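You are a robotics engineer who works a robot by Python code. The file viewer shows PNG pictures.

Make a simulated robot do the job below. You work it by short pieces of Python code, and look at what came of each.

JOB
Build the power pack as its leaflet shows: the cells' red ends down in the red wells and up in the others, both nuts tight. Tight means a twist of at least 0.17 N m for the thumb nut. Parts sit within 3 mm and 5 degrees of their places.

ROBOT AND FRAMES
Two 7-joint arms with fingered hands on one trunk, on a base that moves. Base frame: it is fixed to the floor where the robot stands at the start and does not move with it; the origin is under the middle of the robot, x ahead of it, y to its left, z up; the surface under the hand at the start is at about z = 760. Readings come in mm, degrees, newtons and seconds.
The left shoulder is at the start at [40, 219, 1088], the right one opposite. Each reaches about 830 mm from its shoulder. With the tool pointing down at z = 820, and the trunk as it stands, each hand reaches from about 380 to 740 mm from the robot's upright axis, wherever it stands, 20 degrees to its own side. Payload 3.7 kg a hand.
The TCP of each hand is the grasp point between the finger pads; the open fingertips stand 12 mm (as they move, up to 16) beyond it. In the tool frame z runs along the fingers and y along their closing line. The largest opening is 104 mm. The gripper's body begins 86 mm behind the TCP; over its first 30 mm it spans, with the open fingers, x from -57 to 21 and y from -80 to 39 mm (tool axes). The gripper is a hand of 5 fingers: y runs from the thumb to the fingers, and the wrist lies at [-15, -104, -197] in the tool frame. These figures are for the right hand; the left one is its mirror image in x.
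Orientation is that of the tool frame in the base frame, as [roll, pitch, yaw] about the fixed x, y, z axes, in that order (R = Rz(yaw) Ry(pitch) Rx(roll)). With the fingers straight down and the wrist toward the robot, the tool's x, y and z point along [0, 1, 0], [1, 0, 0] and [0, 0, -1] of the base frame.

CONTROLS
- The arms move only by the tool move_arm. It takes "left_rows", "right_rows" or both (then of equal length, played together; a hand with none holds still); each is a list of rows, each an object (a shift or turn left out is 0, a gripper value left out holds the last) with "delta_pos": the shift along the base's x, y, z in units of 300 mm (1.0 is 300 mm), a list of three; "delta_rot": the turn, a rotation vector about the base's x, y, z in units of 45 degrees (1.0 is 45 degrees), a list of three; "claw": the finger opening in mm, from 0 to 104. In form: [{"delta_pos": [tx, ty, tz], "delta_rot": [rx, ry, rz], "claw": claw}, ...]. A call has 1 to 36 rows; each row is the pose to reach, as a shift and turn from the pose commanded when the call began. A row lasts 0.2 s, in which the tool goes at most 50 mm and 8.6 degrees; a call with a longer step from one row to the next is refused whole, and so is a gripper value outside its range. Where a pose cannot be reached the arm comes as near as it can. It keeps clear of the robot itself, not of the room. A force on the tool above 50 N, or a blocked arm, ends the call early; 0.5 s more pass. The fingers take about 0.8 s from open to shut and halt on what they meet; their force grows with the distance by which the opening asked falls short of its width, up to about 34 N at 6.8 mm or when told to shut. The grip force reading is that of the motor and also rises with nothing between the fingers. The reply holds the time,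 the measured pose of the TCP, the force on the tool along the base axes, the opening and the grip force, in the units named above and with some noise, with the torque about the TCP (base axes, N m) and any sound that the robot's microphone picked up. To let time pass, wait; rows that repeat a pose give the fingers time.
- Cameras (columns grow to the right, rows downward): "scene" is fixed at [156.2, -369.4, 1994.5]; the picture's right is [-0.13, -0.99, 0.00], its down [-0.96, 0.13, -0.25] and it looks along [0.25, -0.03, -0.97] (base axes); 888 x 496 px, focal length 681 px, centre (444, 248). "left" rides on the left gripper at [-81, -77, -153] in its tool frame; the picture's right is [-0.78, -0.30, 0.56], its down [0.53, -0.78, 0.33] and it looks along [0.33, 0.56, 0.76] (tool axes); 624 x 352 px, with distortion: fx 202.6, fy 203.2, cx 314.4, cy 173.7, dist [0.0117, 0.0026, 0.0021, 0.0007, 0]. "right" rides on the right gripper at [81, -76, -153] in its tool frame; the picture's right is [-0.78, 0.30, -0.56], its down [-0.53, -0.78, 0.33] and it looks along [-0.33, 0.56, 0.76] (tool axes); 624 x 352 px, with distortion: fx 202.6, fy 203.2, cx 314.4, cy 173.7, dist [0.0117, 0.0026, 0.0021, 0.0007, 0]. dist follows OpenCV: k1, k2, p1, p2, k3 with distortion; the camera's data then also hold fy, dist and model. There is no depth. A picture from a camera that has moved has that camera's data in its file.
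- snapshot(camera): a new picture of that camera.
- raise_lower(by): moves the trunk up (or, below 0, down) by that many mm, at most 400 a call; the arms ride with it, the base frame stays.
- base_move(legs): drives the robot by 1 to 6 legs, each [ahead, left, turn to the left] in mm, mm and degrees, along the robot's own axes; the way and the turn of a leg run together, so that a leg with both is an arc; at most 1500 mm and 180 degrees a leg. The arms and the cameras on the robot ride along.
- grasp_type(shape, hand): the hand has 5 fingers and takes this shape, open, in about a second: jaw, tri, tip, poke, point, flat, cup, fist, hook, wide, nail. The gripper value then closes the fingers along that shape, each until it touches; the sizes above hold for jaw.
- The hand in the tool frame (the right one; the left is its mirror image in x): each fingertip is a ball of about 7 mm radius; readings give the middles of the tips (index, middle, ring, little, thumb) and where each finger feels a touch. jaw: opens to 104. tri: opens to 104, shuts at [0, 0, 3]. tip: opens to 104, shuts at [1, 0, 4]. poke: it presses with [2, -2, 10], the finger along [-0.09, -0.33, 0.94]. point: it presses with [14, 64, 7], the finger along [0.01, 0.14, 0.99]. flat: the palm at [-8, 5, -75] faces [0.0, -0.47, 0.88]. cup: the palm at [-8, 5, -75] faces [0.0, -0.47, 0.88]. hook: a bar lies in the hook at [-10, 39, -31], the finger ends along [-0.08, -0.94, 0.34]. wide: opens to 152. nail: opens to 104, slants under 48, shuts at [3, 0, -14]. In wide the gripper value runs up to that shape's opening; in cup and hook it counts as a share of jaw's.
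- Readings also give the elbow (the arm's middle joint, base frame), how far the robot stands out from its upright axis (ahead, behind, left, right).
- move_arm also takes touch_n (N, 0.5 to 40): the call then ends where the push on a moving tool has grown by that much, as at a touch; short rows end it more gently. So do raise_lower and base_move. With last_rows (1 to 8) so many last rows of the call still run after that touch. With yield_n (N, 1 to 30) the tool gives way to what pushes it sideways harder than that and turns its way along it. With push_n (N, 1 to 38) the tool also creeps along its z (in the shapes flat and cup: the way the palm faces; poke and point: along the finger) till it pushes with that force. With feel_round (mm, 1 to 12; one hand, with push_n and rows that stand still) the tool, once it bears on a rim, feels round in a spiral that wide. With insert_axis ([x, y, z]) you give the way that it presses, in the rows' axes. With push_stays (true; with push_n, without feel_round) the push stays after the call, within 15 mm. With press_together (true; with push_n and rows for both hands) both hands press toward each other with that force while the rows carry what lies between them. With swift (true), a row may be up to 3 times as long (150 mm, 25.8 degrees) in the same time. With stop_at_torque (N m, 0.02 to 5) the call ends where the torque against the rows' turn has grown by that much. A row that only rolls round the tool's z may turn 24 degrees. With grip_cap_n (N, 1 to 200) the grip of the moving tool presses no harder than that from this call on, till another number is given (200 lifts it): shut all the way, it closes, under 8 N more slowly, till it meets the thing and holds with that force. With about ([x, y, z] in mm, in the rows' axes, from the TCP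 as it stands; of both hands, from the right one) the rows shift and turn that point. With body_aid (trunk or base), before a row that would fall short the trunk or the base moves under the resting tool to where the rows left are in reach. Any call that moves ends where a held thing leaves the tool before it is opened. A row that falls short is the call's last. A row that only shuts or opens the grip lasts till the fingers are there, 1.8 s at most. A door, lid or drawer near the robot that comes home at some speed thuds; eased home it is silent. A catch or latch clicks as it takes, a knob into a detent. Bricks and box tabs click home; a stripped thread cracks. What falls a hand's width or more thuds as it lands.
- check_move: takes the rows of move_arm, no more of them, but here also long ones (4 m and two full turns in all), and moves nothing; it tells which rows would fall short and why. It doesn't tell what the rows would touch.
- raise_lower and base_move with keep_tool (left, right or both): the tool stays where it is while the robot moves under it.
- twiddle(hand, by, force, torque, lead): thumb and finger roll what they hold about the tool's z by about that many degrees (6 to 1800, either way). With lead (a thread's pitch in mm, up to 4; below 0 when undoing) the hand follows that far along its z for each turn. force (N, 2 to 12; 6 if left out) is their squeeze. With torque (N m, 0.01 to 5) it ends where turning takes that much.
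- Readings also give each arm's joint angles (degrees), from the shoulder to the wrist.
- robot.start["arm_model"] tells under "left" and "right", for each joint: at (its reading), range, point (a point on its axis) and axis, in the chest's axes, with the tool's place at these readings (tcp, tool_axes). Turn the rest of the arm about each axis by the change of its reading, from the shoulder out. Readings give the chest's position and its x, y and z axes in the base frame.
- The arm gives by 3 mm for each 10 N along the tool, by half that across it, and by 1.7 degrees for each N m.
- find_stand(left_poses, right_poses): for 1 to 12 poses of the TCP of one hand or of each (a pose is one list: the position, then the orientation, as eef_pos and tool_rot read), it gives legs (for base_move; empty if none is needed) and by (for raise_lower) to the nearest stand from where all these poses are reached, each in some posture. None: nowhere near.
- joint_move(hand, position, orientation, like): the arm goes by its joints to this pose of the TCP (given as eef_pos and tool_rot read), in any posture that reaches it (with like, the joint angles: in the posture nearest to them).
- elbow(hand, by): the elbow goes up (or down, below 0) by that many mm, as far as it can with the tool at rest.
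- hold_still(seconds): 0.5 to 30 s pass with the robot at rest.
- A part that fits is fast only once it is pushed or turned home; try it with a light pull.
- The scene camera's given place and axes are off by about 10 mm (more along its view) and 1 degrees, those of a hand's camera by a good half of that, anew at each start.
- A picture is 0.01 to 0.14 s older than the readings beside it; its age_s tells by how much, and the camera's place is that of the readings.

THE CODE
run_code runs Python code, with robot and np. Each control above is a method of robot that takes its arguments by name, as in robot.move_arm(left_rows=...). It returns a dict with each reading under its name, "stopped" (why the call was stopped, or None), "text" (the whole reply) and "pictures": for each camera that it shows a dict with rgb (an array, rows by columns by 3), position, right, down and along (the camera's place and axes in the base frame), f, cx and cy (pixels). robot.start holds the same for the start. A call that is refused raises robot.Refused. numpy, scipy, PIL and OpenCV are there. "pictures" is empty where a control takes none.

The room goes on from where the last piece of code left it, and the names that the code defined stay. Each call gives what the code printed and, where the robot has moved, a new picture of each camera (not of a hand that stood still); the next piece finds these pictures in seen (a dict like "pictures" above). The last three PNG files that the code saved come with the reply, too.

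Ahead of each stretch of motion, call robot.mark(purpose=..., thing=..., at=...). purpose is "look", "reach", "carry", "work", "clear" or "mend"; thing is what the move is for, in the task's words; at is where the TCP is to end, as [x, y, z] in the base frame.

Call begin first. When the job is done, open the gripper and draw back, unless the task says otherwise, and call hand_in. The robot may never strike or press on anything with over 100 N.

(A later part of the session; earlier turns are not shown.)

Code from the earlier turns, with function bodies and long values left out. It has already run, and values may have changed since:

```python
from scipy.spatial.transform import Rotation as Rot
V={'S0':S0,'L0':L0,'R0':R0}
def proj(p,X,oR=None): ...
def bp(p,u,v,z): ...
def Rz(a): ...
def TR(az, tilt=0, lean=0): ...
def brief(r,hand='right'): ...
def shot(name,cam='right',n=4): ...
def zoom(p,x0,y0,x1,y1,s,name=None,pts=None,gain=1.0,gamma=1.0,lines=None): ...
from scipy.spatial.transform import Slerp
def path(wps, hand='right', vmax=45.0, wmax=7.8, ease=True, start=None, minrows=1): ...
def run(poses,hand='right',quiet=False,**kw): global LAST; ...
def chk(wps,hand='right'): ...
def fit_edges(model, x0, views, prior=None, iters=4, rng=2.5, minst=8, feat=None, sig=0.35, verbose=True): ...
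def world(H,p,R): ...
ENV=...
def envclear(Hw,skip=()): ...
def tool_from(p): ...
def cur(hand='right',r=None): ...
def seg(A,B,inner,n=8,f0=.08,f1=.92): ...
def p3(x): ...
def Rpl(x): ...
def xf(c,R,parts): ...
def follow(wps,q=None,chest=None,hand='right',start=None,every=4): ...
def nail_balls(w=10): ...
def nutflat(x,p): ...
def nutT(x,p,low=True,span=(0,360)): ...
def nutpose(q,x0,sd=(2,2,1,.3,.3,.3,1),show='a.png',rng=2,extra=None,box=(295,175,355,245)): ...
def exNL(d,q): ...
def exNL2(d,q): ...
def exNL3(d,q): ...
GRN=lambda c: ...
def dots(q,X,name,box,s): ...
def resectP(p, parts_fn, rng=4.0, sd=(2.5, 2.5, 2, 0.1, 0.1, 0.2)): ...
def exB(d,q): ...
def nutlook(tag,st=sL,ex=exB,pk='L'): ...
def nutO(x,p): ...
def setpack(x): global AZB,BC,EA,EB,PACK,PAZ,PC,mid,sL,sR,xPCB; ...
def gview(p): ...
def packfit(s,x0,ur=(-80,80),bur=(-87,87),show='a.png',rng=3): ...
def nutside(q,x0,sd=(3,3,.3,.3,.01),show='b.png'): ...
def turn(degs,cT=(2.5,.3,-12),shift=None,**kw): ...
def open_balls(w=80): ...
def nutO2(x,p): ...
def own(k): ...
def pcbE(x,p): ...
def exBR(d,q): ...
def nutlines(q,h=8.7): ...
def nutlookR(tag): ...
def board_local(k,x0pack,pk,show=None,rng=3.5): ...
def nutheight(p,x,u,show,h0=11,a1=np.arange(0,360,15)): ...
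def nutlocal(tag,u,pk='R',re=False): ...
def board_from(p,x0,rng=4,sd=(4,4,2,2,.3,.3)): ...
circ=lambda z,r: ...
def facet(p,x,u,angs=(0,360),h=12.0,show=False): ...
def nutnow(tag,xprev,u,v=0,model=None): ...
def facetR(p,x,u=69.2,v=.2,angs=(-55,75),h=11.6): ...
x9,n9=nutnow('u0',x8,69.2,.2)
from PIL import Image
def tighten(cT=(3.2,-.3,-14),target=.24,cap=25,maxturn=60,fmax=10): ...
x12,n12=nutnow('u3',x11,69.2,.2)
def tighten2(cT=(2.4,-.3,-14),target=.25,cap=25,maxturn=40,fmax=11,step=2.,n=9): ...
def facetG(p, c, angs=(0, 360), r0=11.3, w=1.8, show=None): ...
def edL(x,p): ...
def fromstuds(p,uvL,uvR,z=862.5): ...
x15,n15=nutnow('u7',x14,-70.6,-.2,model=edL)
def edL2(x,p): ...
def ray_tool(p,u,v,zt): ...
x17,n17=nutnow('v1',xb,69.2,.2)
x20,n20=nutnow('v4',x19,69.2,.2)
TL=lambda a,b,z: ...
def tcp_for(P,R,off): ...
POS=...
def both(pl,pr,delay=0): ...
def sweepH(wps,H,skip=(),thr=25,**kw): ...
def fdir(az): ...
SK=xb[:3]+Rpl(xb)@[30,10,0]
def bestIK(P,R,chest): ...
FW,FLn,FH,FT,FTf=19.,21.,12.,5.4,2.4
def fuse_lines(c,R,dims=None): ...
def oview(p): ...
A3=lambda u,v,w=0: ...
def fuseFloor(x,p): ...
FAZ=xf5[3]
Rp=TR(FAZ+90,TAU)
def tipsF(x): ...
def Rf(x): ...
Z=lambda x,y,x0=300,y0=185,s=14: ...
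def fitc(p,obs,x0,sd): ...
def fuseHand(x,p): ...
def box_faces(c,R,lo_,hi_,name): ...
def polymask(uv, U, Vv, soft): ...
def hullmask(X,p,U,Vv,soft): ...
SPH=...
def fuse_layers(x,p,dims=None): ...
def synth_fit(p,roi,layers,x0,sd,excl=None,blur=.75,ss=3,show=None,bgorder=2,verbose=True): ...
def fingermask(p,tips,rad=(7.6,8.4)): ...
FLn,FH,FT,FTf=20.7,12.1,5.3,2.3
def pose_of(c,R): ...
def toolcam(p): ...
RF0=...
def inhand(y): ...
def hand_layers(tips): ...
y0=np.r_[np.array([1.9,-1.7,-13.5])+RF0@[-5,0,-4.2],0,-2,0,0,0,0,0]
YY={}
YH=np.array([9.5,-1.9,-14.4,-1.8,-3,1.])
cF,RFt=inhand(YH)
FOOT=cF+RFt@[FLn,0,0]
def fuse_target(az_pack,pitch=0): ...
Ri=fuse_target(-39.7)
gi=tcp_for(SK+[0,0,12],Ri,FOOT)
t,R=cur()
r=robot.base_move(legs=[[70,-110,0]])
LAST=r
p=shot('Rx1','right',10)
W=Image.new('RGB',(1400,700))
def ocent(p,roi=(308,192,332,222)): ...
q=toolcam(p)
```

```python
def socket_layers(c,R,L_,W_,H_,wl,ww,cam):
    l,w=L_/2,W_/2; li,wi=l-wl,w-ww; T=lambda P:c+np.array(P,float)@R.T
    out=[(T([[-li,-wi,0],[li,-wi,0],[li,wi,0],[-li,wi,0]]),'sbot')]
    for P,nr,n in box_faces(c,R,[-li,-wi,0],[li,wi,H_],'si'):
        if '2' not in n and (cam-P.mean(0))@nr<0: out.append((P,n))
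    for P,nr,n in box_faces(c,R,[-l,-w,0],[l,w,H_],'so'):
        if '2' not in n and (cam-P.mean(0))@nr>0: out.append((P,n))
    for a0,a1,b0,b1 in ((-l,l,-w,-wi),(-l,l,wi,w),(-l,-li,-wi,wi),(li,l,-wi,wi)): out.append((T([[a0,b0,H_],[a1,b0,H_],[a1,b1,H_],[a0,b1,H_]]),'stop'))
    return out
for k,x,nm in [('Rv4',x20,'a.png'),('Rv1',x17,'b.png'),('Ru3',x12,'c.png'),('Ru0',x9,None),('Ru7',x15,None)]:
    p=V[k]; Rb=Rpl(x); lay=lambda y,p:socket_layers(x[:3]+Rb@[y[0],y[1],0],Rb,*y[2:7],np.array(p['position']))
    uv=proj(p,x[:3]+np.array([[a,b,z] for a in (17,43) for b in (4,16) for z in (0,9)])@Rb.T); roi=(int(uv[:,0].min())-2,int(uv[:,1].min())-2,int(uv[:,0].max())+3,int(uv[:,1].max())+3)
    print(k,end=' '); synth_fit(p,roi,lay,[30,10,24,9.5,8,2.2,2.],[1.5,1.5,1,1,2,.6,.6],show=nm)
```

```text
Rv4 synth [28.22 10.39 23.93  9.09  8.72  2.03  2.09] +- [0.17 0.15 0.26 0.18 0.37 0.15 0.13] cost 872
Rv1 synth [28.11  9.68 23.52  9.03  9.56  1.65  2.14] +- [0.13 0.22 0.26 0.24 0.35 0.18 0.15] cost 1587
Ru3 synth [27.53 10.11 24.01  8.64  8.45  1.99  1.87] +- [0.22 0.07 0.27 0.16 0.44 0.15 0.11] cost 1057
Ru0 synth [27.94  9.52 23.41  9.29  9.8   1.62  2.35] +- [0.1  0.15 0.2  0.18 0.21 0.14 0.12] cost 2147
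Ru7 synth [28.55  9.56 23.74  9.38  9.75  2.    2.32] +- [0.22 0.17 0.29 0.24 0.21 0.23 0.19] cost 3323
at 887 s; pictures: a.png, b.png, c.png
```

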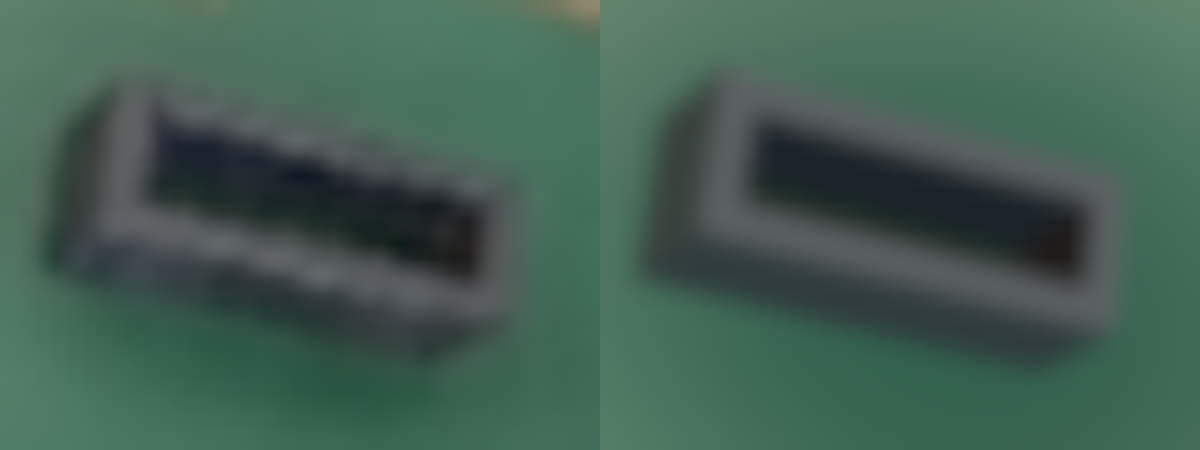

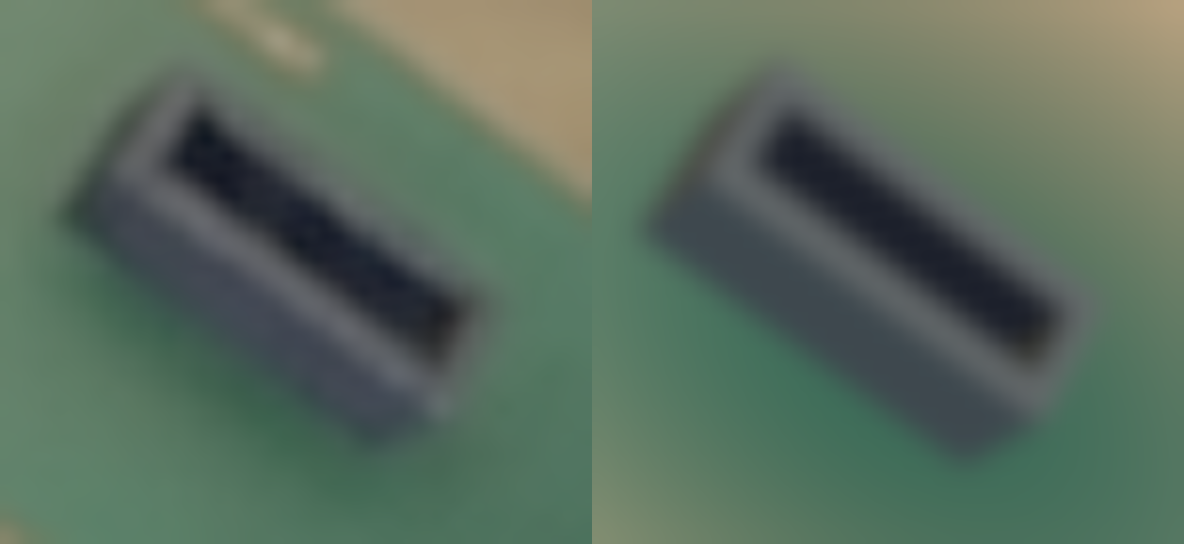

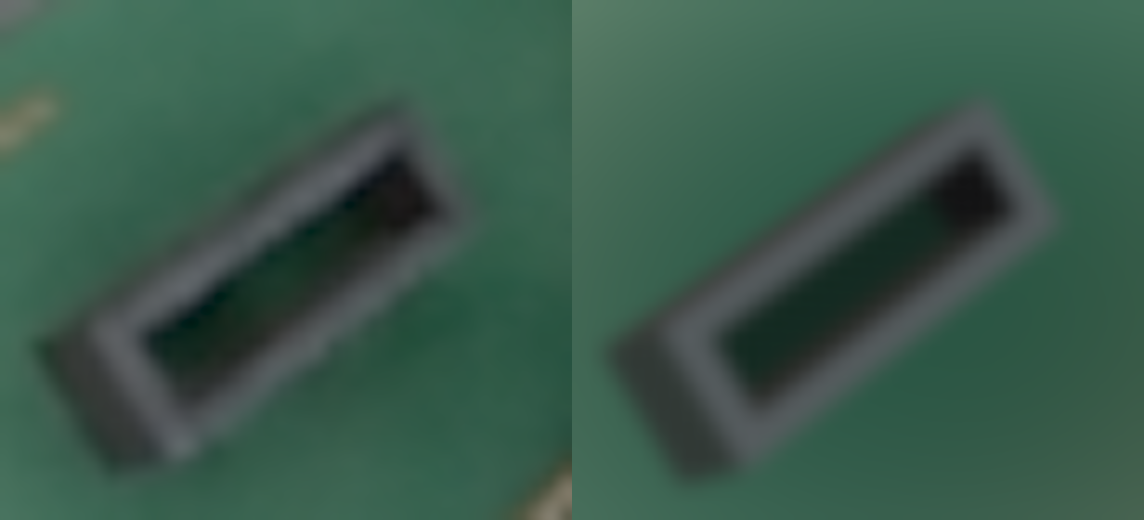

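```python
xb=np.r_[453.4,-526.6,849.3,-129.7,0,0]; SK=xb[:3]+Rpl(xb)@[28,10,0]
ENV['socket']=('b',SK.copy(),-39.7,12,4.5,858.5); ENV['nutR']=('c',xb[:3]+Rpl(xb)@[69.2,0,0],12,862); ENV['nutL']=('c',xb[:3]+Rpl(xb)@[-70.6,0,0],12,862); ENV['pcb']=('b',xb[:3].copy(),-39.7,79,30,850); ENV['rimR']=('b',TL(157,-115,0),-12.7,3,148,784)
YH=np.array([9.6,-1.8,-14.4,-2.3,-3.3,1.]); cF,RFt=inhand(YH); FOOT=cF+RFt@[FLn,0,0]
for pt in (-4,4): print(pt,np.degrees(np.arccos(-fuse_target(-39.7,pt)[2,2])))
PITCH=[pt for pt in (-4,4) if np.degrees(np.arccos(-fuse_target(-39.7,pt)[2,2]))<45][0]
Ri=fuse_target(-39.7,PITCH); gh=tcp_for(SK+[0,0,9+20],Ri,FOOT); gi=tcp_for(SK+[0,0,0],Ri,FOOT)
t,R=cur(); sl=Slerp([0,1],Rot.from_matrix([R,Ri]))
wr=[(np.array([555,-340,850.]),sl(.25).as_matrix(),None),(np.array([500,-465,897.]),sl(.68).as_matrix(),None),(gh,Ri,None)]
HB=np.vstack([nail_balls(16),np.r_[FOOT,3][None]])
sweepH(wr,HB); c=envclear(world(nail_balls(26),gi,Ri)); print({k:round(float(v),1) for k,v in c.items() if v<30})
follow(wr+[(gi,Ri,None)],every=4)
tl,Rl=cur('left'); pl=path([(tl+[-70,110,0],Rl,None)],'left',vmax=14); pr=path(wr,vmax=32,wmax=5.5); print(len(pl),len(pr))
rows=both(pl,pr); print(robot.check_move(**rows)['text'].split('\n')[0]); chk(wr+[(gi,Ri,None)])
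```

```text
-4 43.346106703028916
4 51.34419310910797
clear {'rimR': (18.2, 0.03), 'socket': (16.8, 1.0)}
{'studR': 8.7, 'F4': 19.9, 'F3': 22.2, 'F2': 25.0, 'N3': 27.4, 'N4': 26.1, 'plate': 14.4, 'pcb': 7.4, 'socket': 2.7, 'nutR': 1.8}
[ 100.   45. -103.  109.   70.  -54.   39.] err 0.0 elbow [ 343. -561. 1037.] cam-forearm 109
[102.  61. -97. 107.  95. -55.  13.] err 0.0 elbow [ 279. -615. 1032.] cam-forearm 109
[101.  70. -92.  96. 120. -67. -12.] err 0.0 elbow [ 233. -641. 1022.] cam-forearm 109
[ 99.  75. -90.  81. 136. -85. -28.] err 0.0 elbow [ 209. -650. 1013.] cam-forearm 97
[  93.   77.  -92.   66.  146. -102.  -40.] err 0.0 elbow [ 203. -653. 1003.] cam-forearm 75
[ 90.  76. -93.  66. 146. -99. -44.] err 0.0 elbow [ 204. -652.  997.] cam-forearm 72
11 13
every row is in reach
every row is in reach
at 887 s; pictures: scene
```

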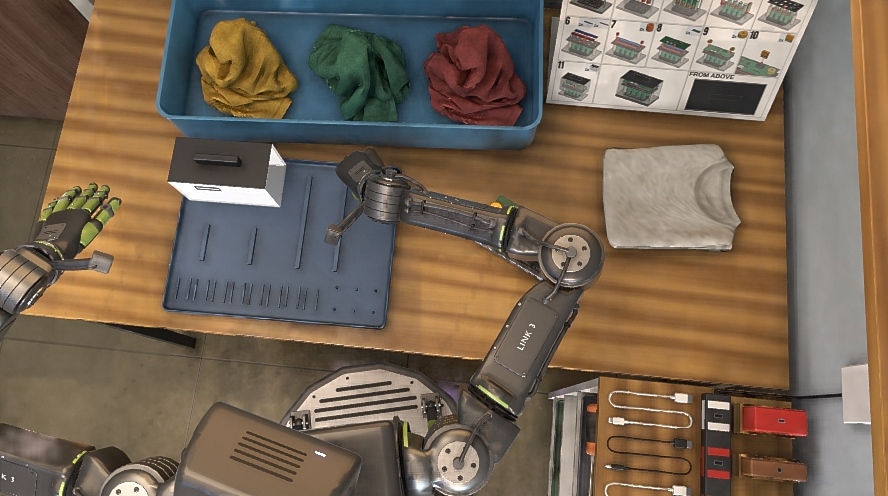

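```python
robot.mark(purpose='carry',thing='fuse',at=gi.round(0).tolist())
r=robot.move_arm(**rows); LAST=r; brief(r)
p=shot('Rx2','right',10); p['rt']=tool_from(p); s=shot('Sx2','scene',6)
Image.fromarray(p['rgb']).resize((1248,704),Image.BICUBIC).save('b.png')
zoom(p,290,180,350,245,14,'a.png',gamma=.6)
```

```text
t 890.5 stopped: None | pos [442.4, -549.9, 882.8] rot [177.0, -43.2, 143.6] F [0.2, 0.4, -0.4] T [-0.01, 0.02, -0.03] w 13.1 gf 3.8
  q [93.6, 75.8, -91.9, 65.7, 145.8, -101.8, -40.3] tips [3.2, 13.4, -12.2] [1.9, -15.7, -14.8] chest [69.0, -131.8, 998.0]
  >> right_touch: [[2.1, 8.0, -10.3], -, -, -, [4.3, -11.4, -7.9]]
  >> left joints allow a turn about the tool's z of: [100.0, -40.0]
  >> right joints allow a turn about the tool's z of: [150.0, -20.0]
at 891 s; pictures: scene, right, left, b.png, a.png
```

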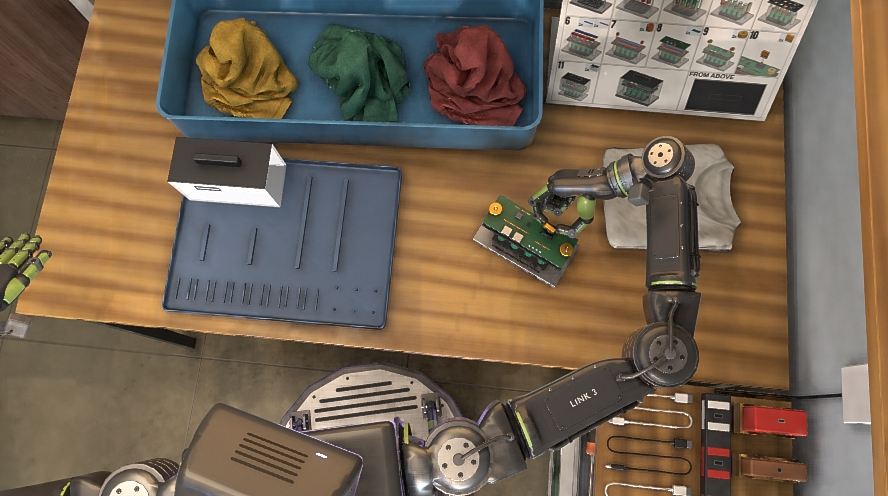

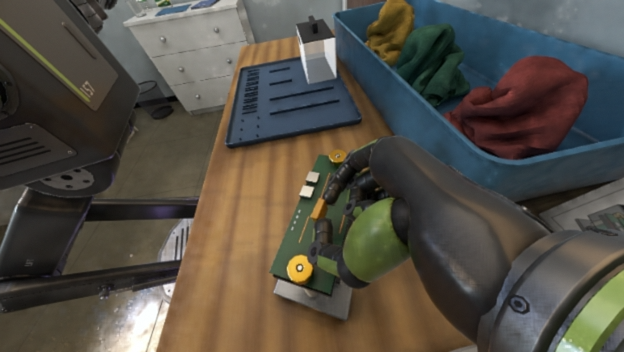

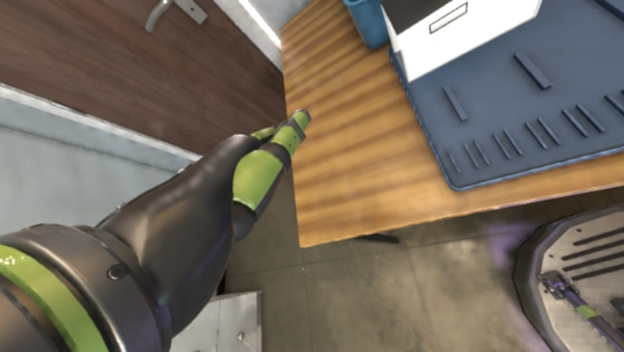

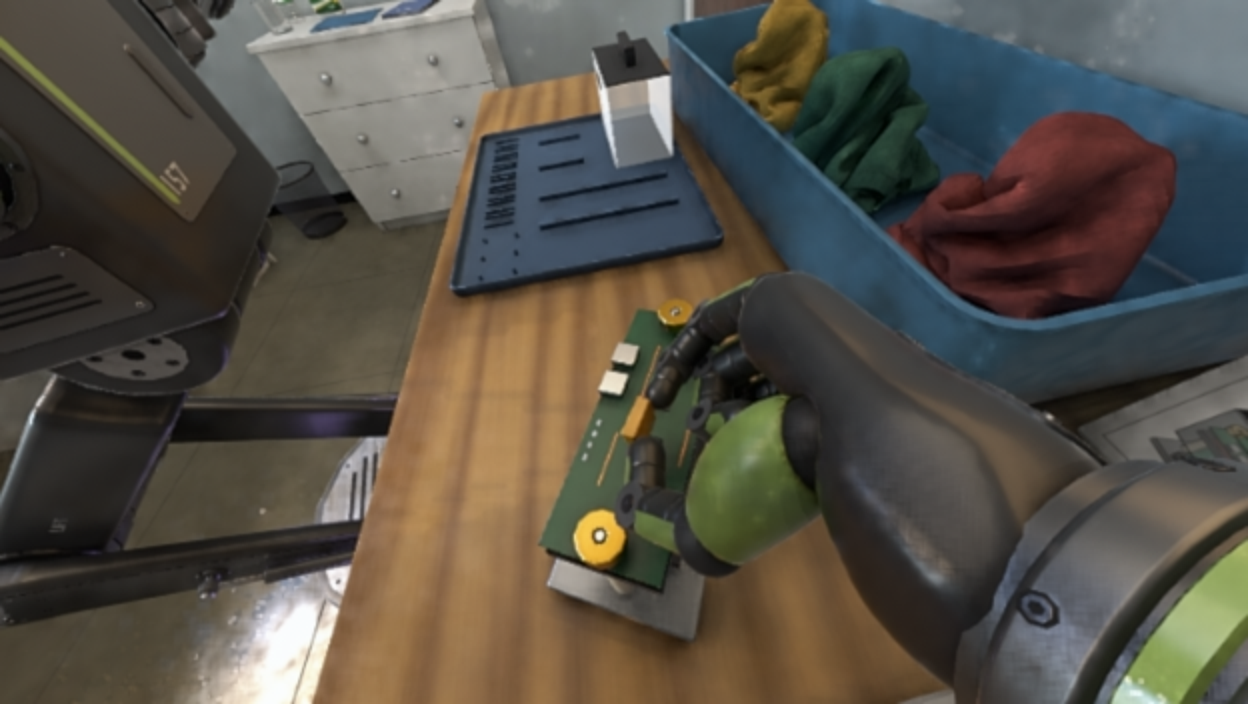

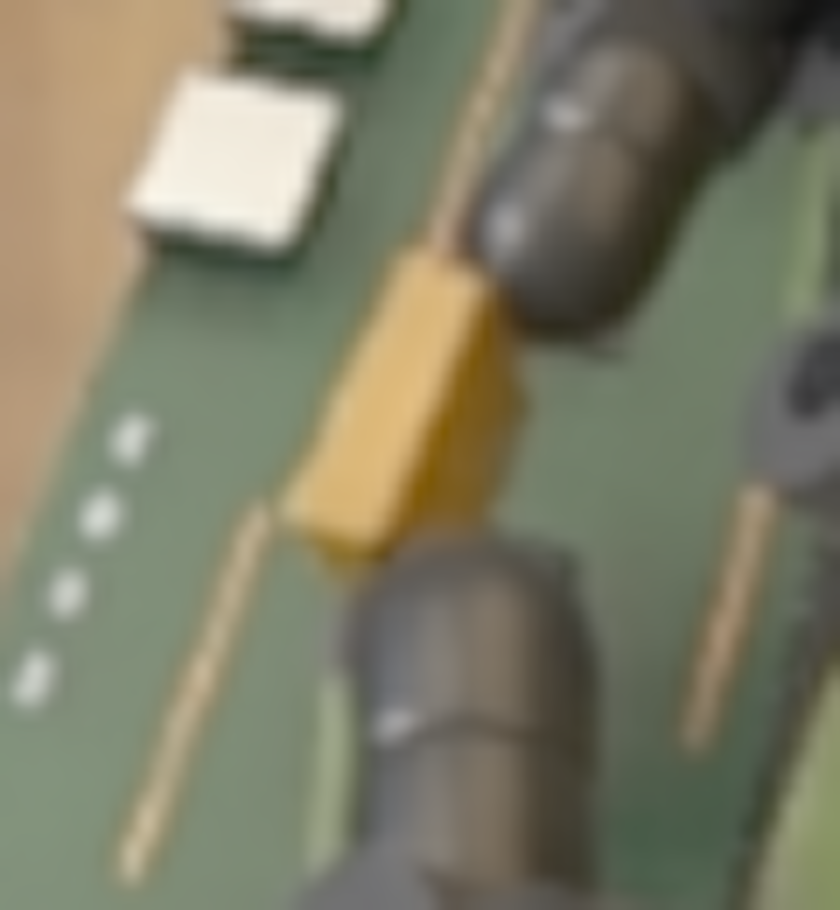

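```python
p=V['Rx2']; t,R=p['rt']; q=toolcam(p)
y1=YY['Rx1'].copy(); y1[5]-=5; y1[6:]=0
for st in (-6,6):
    y1=YY['Rx1'].copy(); y1[5]+=st; y1[0]+=.6
    yy=synth_fit(q,(309,195,330,223),hand_layers(LAST['right_fingertips']),y1,[1.2,1.2,1,4,6,6,1,1,1,1],show='a.png',bgorder=1)
YY['Rx2']=yy
def edS(x,p):
    c=np.array(x[:3]);R=Rpl(x);L,W=79,30;A=lambda u,v,w=0:np.array([u,v,w],float)
    return xf(c,R,[seg(A(-L,-W),A(-45,-W),A(0,4),8),seg(A(2,-W),A(L,-W),A(0,4),16),seg(A(L,-W),A(L,-14),A(-4,0),6),seg(A(L,10),A(L,W),A(-4,0),6),seg(A(-L,-W),A(-L,-16),A(4,0),4),seg(A(66,W),A(L,W),A(0,-4),4),seg(A(8,W),A(36,W),A(0,-4),7)])
x0=fromstuds(p,(337.5,156.2),(299.7,268.2),861.5)
xs2=fit_edges(edS,x0,[gview(p)],lambda y:(y-x0)/np.array([3,3,2,1,.3,.3]),iters=8,rng=3,minst=5)
sk=xs2[:3]+Rpl(xs2)@[28,10,0]
def socklines(x):
    Rb=Rpl(x); c=x[:3]+Rb@[28,10,0]; return [c+np.array([[-l,-w,z],[l,-w,z],[l,w,z],[-l,w,z],[-l,-w,z]])@Rb.T for l,w,z in ((12,4.5,9),(10,2.5,9),(12,4.5,0))]
cF,RFt=inhand(yy); cw,Rw=t+R@cF,R@RFt; Rb=Rpl(xs2)
print('foot end in socket frame',((cw+Rw@[FLn,0,0]-sk)@Rb).round(1),'\nfuse axes in board frame\n',(Rb.T@Rw).round(3))
zoom(p,262,145,362,300,6,'b.png',gamma=.6,lines=socklines(xs2)+[xs2[:3]+np.array([[-79,-30,0],[79,-30,0],[79,30,0],[-79,30,0],[-79,-30,0]])@Rb.T])
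zoom(V['Sx2'],530,210,575,260,18,'c.png',gamma=.8)
```

```text
synth [ 11.64  -3.62 -16.72   1.63  -4.54   5.68  -1.14  -0.54  -0.1    1.27] +- [0.26 0.26 0.46 0.82 0.53 0.39 0.59 0.53 0.26 0.23] cost 1763
synth [ 11.72  -3.68 -16.82   1.89  -4.39   6.17  -1.11  -0.55  -0.1    1.28] +- [0.25 0.25 0.46 0.85 0.53 0.45 0.63 0.54 0.26 0.23] cost 1755
[ 498.54 -473.57  861.5 ] [ 410.04 -580.98  861.5 ] 139.17635568913636
fit [ 453.87 -527.08  850.02 -129.71   -0.01    0.11] +- [0.09 0.16 0.4  0.09 0.29 0.18] n [51] rms 0.15
foot end in socket frame [-0.2  1.1 32.4] 
fuse axes in board frame
 [[-0.07 -0.99  0.09]
 [ 0.09  0.09  0.99]
 [-0.99  0.08  0.08]]
at 891 s; pictures: a.png, b.png, c.png
```

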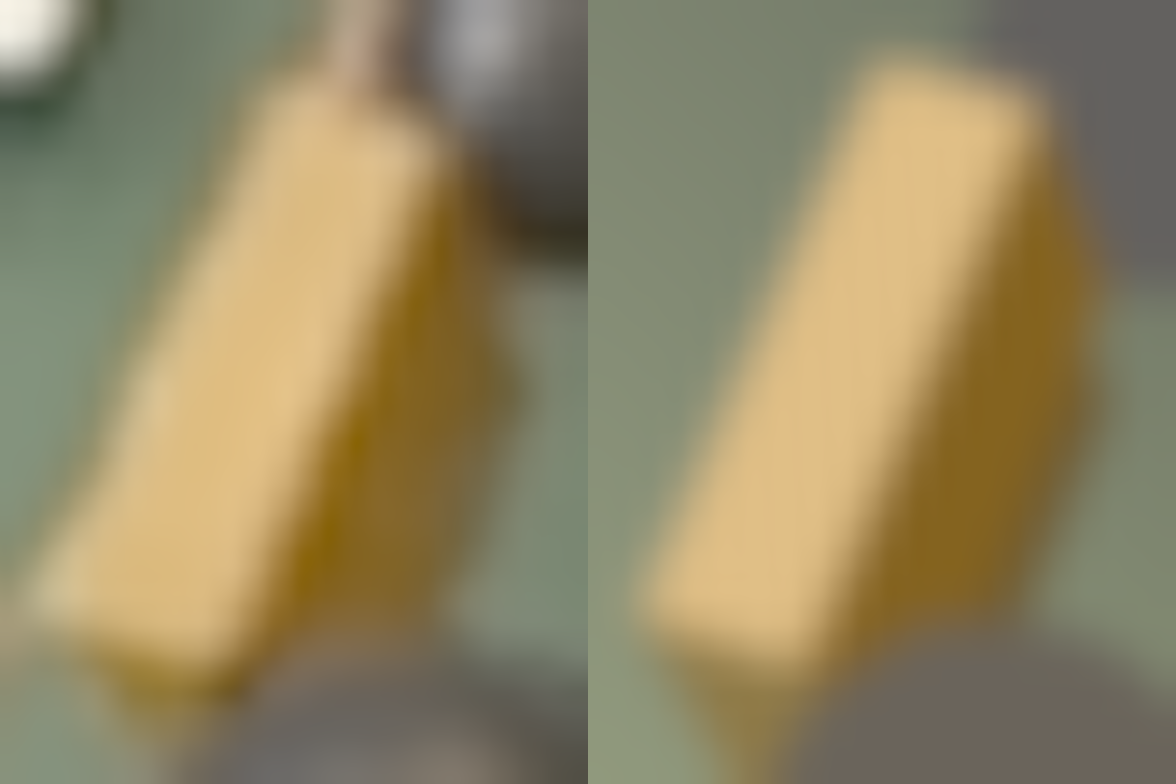

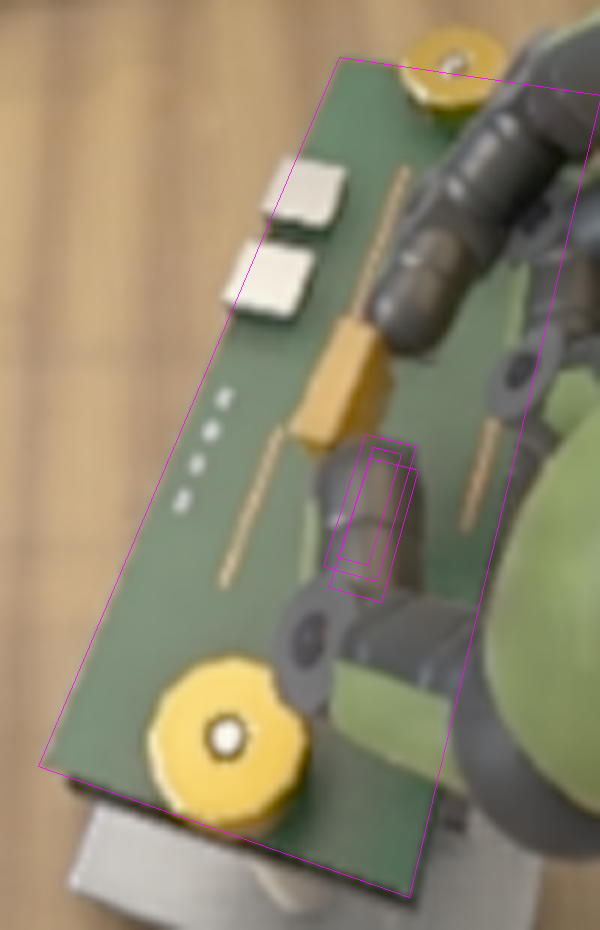

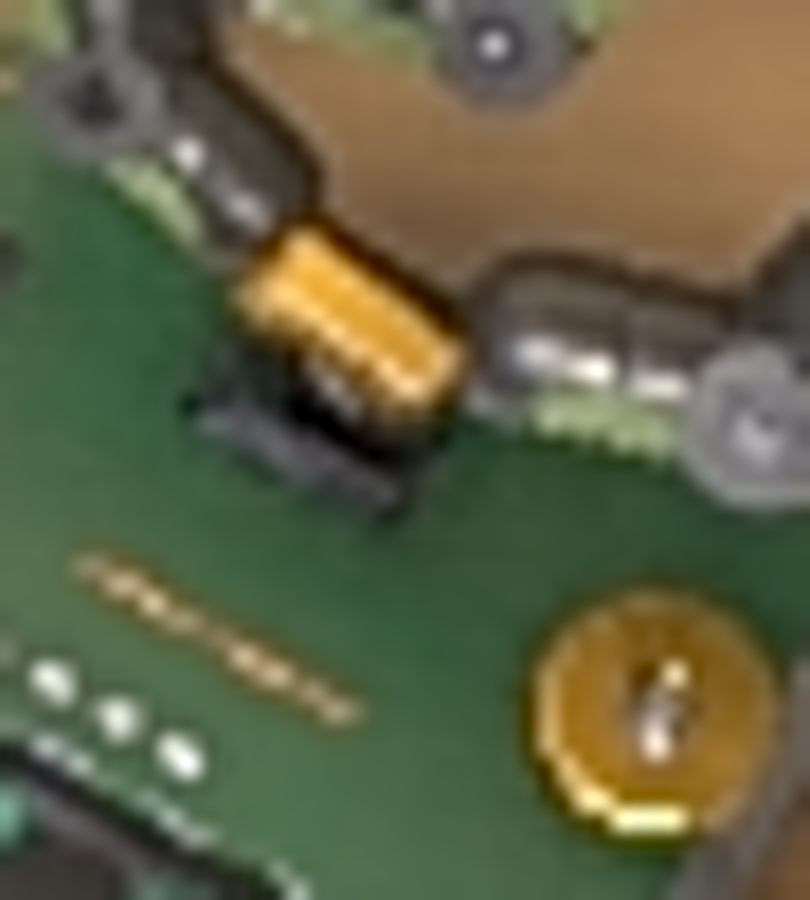

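```python
def blob(p,uv,r,fn):
    f=p['f32']; uv=np.array(uv,float)
    for it in range(4):
        u0,v0=np.round(uv).astype(int); Y,X=np.mgrid[v0-r-2:v0+r+3,u0-r-2:u0+r+3]; w=fn(f[v0-r-2:v0+r+3,u0-r-2:u0+r+3])*np.clip(r+.5-np.hypot(X-uv[0],Y-uv[1]),0,1)
        uv=np.array([(w*X).sum(),(w*Y).sum()])/w.sum()
    return uv
def scene_board(s,xb):
    g=gview(s); x0=np.array(xb,float)
    def m(x,p):
        c=np.r_[x[:2],xb[2]]; R=Rz(x[2]); L,W=79,30
        return xf(c,R,[seg(A3(-L,W),A3(-15,W),A3(0,-4),12),seg(A3(-L,-W),A3(-48,-W),A3(0,4),6),seg(A3(2,-W),A3(L,-W),A3(0,4),14),seg(A3(-L,-W),A3(-L,-14),A3(4,0),5),seg(A3(-L,16),A3(-L,W),A3(4,0),5),seg(A3(L,-W),A3(L,-14),A3(-4,0),5)])
    x=fit_edges(m,x0[[0,1,3]],[g],None,iters=6,rng=2.5,minst=5); return np.r_[x[:2],xb[2],x[2],0,0]
s=shot('Sx2','scene',16); xsS=scene_board(s,xb); RbS=Rpl(xsS)
org=lambda f:np.clip((f[...,0]-f[...,2]-45)/40,0,1)
for u in (-70.6,69.2):
    uv=blob(s,proj(s,(xsS[:3]+RbS@[u,0,10])[None])[0],9,org); print('nut',((np.ravel(bp(s,*uv,xsS[2]+10.5))-xsS[:3])@RbS).round(2))
uvF=blob(s,(530+350/18,210+320/18),8,lambda f:np.clip((f[...,0]-f[...,2]-60)/60,0,1)); print(uvF)
rayS=[((np.ravel(bp(s,*uvF,xsS[2]+z))-xsS[:3])@RbS) for z in (48,50,52,54)]; print(np.round(rayS,2))
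camB=(np.array(p['position'])-xs2[:3])@Rb; hB=(cw-xs2[:3])@Rb
print(np.round([camB+(hB-camB)*(z-camB[2])/(hB[2]-camB[2]) for z in (48,50,52,54)],2))
lay=lambda y,p:socket_layers(xsS[:3]+RbS@[y[0],y[1],0],RbS,24,9,9,2,2,np.array(p['position']))
s1=V['Sw1']; xs1=scene_board(s1,xb); R1_=Rpl(xs1); uv=proj(s1,(xs1[:3]+R1_@[28,10,5])[None])[0].astype(int)
synth_fit(s1,(uv[0]-11,uv[1]-9,uv[0]+12,uv[1]+10),lambda y,p:socket_layers(xs1[:3]+R1_@[y[0],y[1],0],R1_,24,9,9,2,2,np.array(p['position'])),[28,10],[1.5,1.5],blur=.5,show='a.png')
```

```text
fit [ 454.16 -525.85 -129.6 ] +- [0.15 0.15 0.14] n [47] rms 0.26
nut [-74.83   1.63  10.5 ]
nut [69.51 -0.43 10.5 ]
[549.12 227.09]
[[27.09  7.77 48.  ]
 [27.16  7.13 50.  ]
 [27.22  6.49 52.  ]
 [27.29  5.86 54.  ]]
[[26.63  7.76 48.  ]
 [27.7   8.38 50.  ]
 [28.77  8.99 52.  ]
 [29.84  9.61 54.  ]]
fit [ 454.2  -525.88 -129.64] +- [0.15 0.15 0.14] n [47] rms 0.26
synth [28.08 10.21] +- [0.32 0.15] cost 847
at 891 s; pictures: a.png
```

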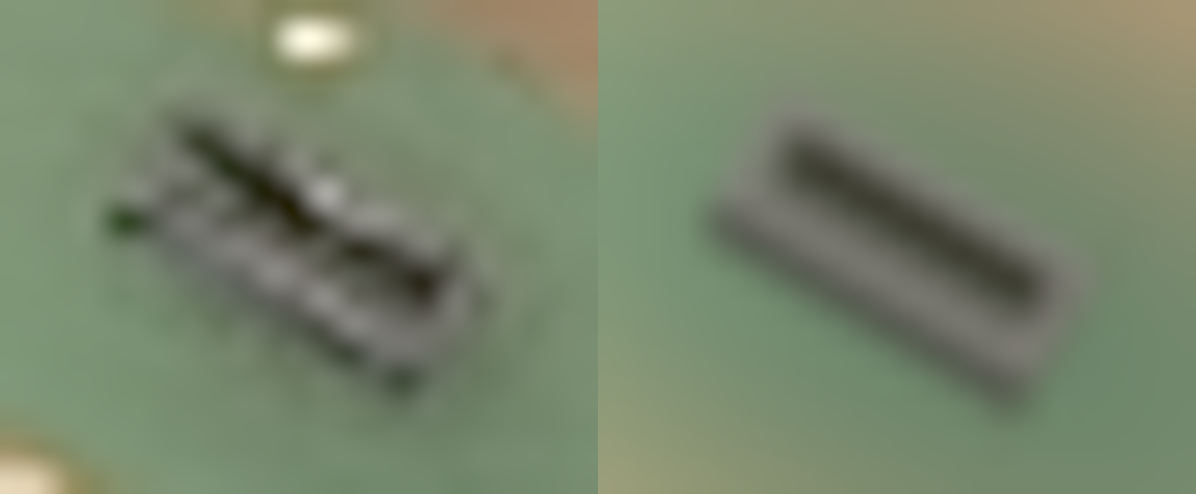

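```python
def hand_layers2(tips):
    # y: 0-2 head end, 3-5 turn, 6-9 finger offsets, 10 bloom
    def L(y,q):
        c,R=inhand(y); ix=np.array(tips[0])+[-1.3+y[6],y[7],0]; th=np.array(tips[4])+[-1.3+y[8],y[9],0]; e=y[10]
        W_,L_,H_,T_,Tf_=FW,FLn,FH,FT,FTf; cam=np.array(q['position'])
        fs=box_faces(c,R,[H_,-W_/2,-Tf_/2],[L_,W_/2,Tf_/2],'f')+box_faces(c,R,[0,-W_/2,-T_/2],[H_,W_/2,T_/2],'h')
        fs=[(P,n) for P,nr,n in fs if (cam-P.mean(0))@nr>0 and n!='h0-1']+[(c+np.array([[0,-W_/2-e,-T_/2-e],[0,W_/2+e,-T_/2-e],[0,W_/2+e,T_/2+e],[0,-W_/2-e,T_/2+e]])@R.T,'end')]
        return [(np.vstack([ix+SPH*6.6,ix+[0,13,-8]+SPH*7]),'ix')]+fs+[(np.vstack([th+SPH*7.3,th+[0,-24,-9]+SPH*8]),'th')]
    return L
def fit_inhand(p,y,c0,show='a.png',roi=(309,195,330,223),sdd=.15):
    q=toolcam(p); cam=np.array(q['position']); d=(c0-cam)/np.linalg.norm(c0-cam); e1=np.cross(d,[0,1,0]); e1/=np.linalg.norm(e1); e2=np.cross(d,e1); B=np.c_[e1,e2,d]
    HL=hand_layers2(LAST['right_fingertips']); z0=np.r_[0,0,0,y[3:10],.2]
    z=synth_fit(q,roi,lambda z,q:HL(np.r_[c0+B@z[:3],z[3:]],q),z0,[1,1,sdd,4,6,6,.5,.5,.5,.5,.3],show=show,bgorder=1)
    return np.r_[c0+B@z[:3],z[3:]]
hB2=camB+(hB-camB)*(48.8-camB[2])/(hB[2]-camB[2]); c0=(xs2[:3]+Rb@hB2-t)@R; print(c0)
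y2=fit_inhand(p,yy,c0); cF,RFt=inhand(y2); cw,Rw=t+R@cF,R@RFt
print('head',((cw-sk)@Rb).round(1),'foot end in socket frame',((cw+Rw@[FLn,0,0]-sk)@Rb).round(1),'\nfuse axes in board frame\n',(Rb.T@Rw).round(3))
for i in (0,4): print('ball in fuse frame',((np.array(LAST['right_fingertips'][i])+[-1.3,0,0]-cF)@RFt).round(1))
zoom(V['Sx2'],535,215,565,245,28,'b.png',gamma=.6,lines=[xsS[:3]+((L_-xs2[:3])@Rb)@RbS.T for L_ in fuse_lines(cw,Rw)[:2]+fuse_lines(cw,Rw)[6:8]]+socklines(xsS))
```

```text
[  9.69  -1.56 -12.85]
synth [ 0.09  0.14  0.02 -0.33 -6.05  5.88 -1.18 -0.51 -0.09  1.29  0.34] +- [0.03 0.06 0.15 0.92 0.7  0.42 0.38 0.36 0.23 0.21 0.04] cost 1574
head [-0.8 -1.9 48.7] foot end in socket frame [-1.5  0.5 28.1] 
fuse axes in board frame
 [[-0.03 -1.    0.09]
 [ 0.12  0.08  0.99]
 [-0.99  0.04  0.11]]
ball in fuse frame [ 6.2 15.5  2.9]
ball in fuse frame [  5.7 -13.2   8.7]
at 891 s; pictures: a.png, b.png
```

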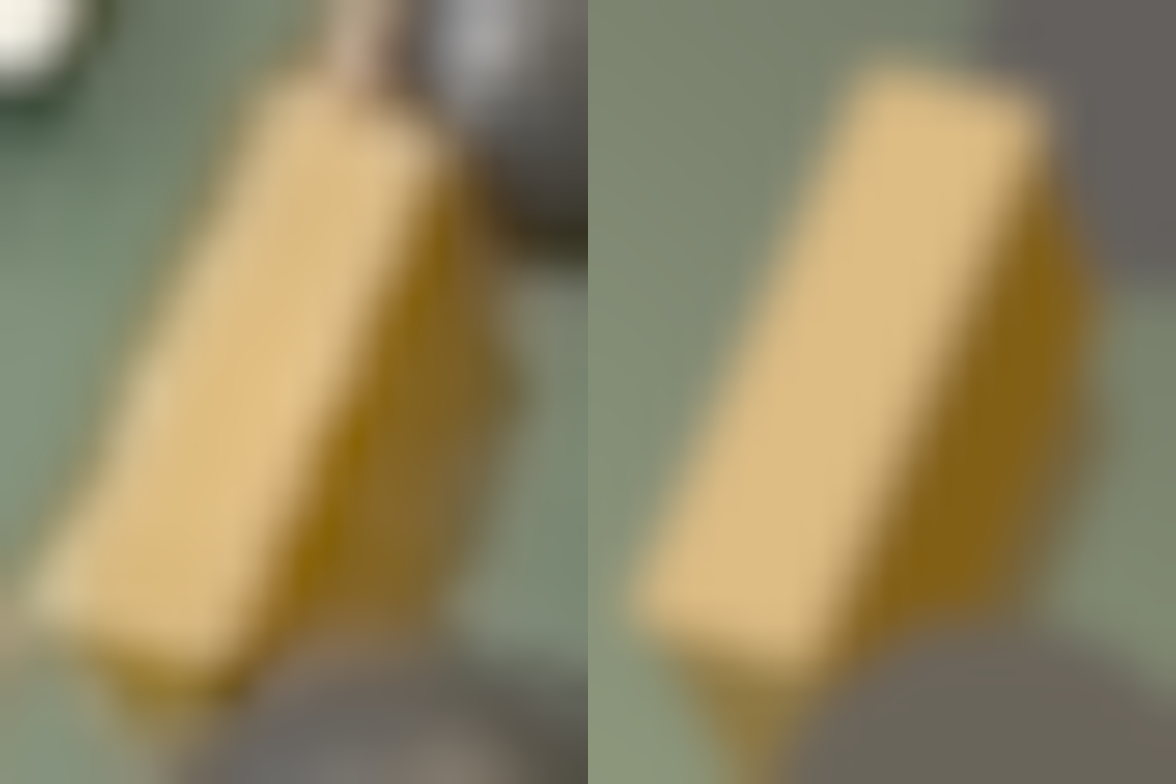

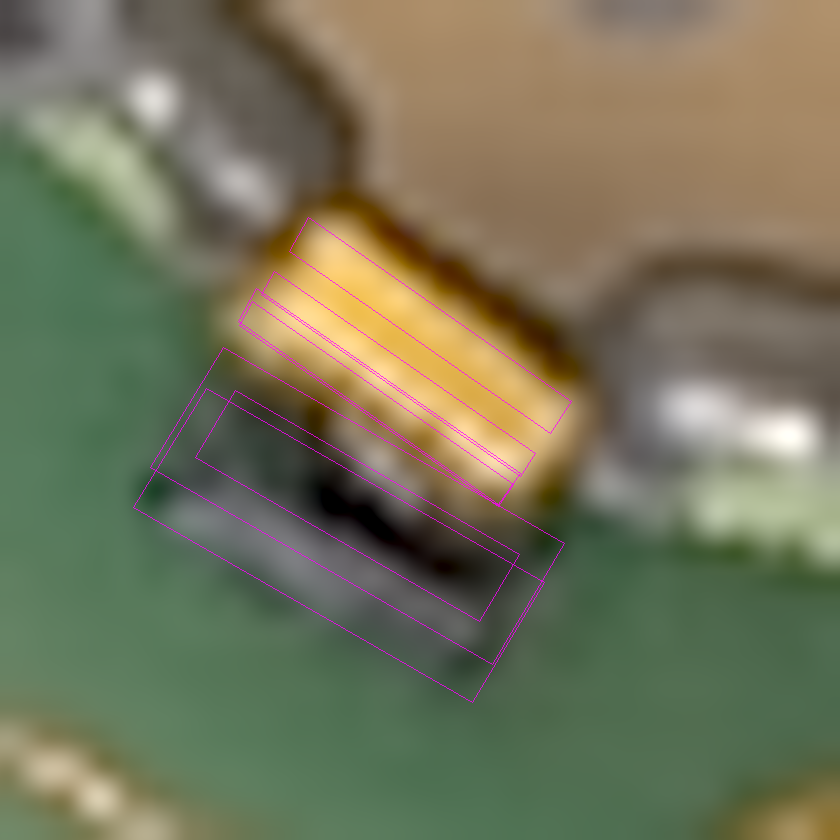

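```python
FOOT=cF+RFt@[FLn,0,0]
Rt_=fuse_target(xs2[3]+90,-5.5); print(Rot.from_matrix(Rb.T@Rt_@R.T@Rb).as_rotvec(degrees=True).round(1))
tc,Rc=cur(); Rn=Rt_@R.T@Rc
foot_now=t+R@FOOT; goal=sk+[0,0,9+3.2]; gn=tc+Rc@FOOT+(goal-foot_now)-Rn@FOOT
r=run(path([(gn,Rn,None)],vmax=5,wmax=2,ease=False))
def fuse_state(tag,xprev,yprev):
    p=shot('R'+tag,'right',10); p['rt']=tool_from(p); t,R=p['rt']; s=shot('S'+tag,'scene',12)
    x0=np.array(xprev); x=fit_edges(edS,x0,[gview(p)],lambda y:(y-x0)/np.array([3,3,2,1,.3,.3]),iters=9,rng=4,minst=5); Rb=Rpl(x); sk=x[:3]+Rb@[28,10,0]
    y=fit_inhand(p,yprev,np.array(yprev[:3])); cF,RFt=inhand(y); cw,Rw=t+R@cF,R@RFt
    print('head',((cw-sk)@Rb).round(1),'foot end',((cw+Rw@[FLn,0,0]-sk)@Rb).round(1),'axes u',(Rb.T@Rw)[:,0].round(3),'v',(Rb.T@Rw)[:,1].round(3))
    zoom(p,300,190,345,235,18,'c.png',gamma=.6,lines=socklines(x)[:2])
    toS=lambda X:xsS[:3]+((X-x[:3])@Rb)@RbS.T
    uvF=blob(s,proj(s,toS(cw[None]))[0],8,lambda f:np.clip((f[...,0]-f[...,2]-60)/60,0,1)); print('scene: head at',((np.ravel(bp(s,*uvF,toS(cw)[2]))-xsS[:3])@RbS-[28.05,10,0]).round(2))
    zoom(s,533,217,563,247,28,'b.png',gamma=.6,lines=[toS(L_) for L_ in fuse_lines(cw,Rw)[:2]]+socklines(xsS)[:2])
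    return p,x,y,sk,cw,Rw
p,xs3,y3,sk,cw,Rw=fuse_state('x3',xs2,y2)
```

```text
[-1.2 -2.5  4.6]
t 891.6 stopped: None | pos [441.3, -550.1, 866.6] rot [-179.5, -44.6, 145.3] F [-0.3, 0.3, 0.0] T [0.01, -0.03, 0.01] w 13.1 gf 3.1
  q [91.8, 72.7, -92.7, 62.8, 144.4, -105.1, -42.8] tips [3.2, 13.4, -12.2] [1.9, -15.7, -14.8] chest [69.1, -131.7, 998.0]
  >> right_touch: [[1.5, 8.3, -10.1], -, -, -, [3.4, -11.0, -7.7]]
  >> right joints allow a turn about the tool's z of: [150.0, -20.0]
fit [ 453.71 -526.65  850.02 -129.81   -0.1    -0.1 ] +- [0.11 0.16 0.4  0.09 0.29 0.18] n [51] rms 0.23
synth [ -0.08   0.16   0.02  -6.8  -15.9    3.98  -1.02  -0.52   0.27   0.75   0.72] +- [0.03 0.06 0.15 0.52 0.39 0.34 0.36 0.49 0.24 0.14 0.04] cost 1334
head [-0.1 -3.4 32. ] foot end [ 1.8  2.3 12.2] axes u [ 0.09  0.28 -0.96] v [-0.99 -0.03 -0.1 ]
scene: head at [ 0.12 -3.49 32.03]
at 892 s; pictures: scene, right, a.png, c.png, b.png
```

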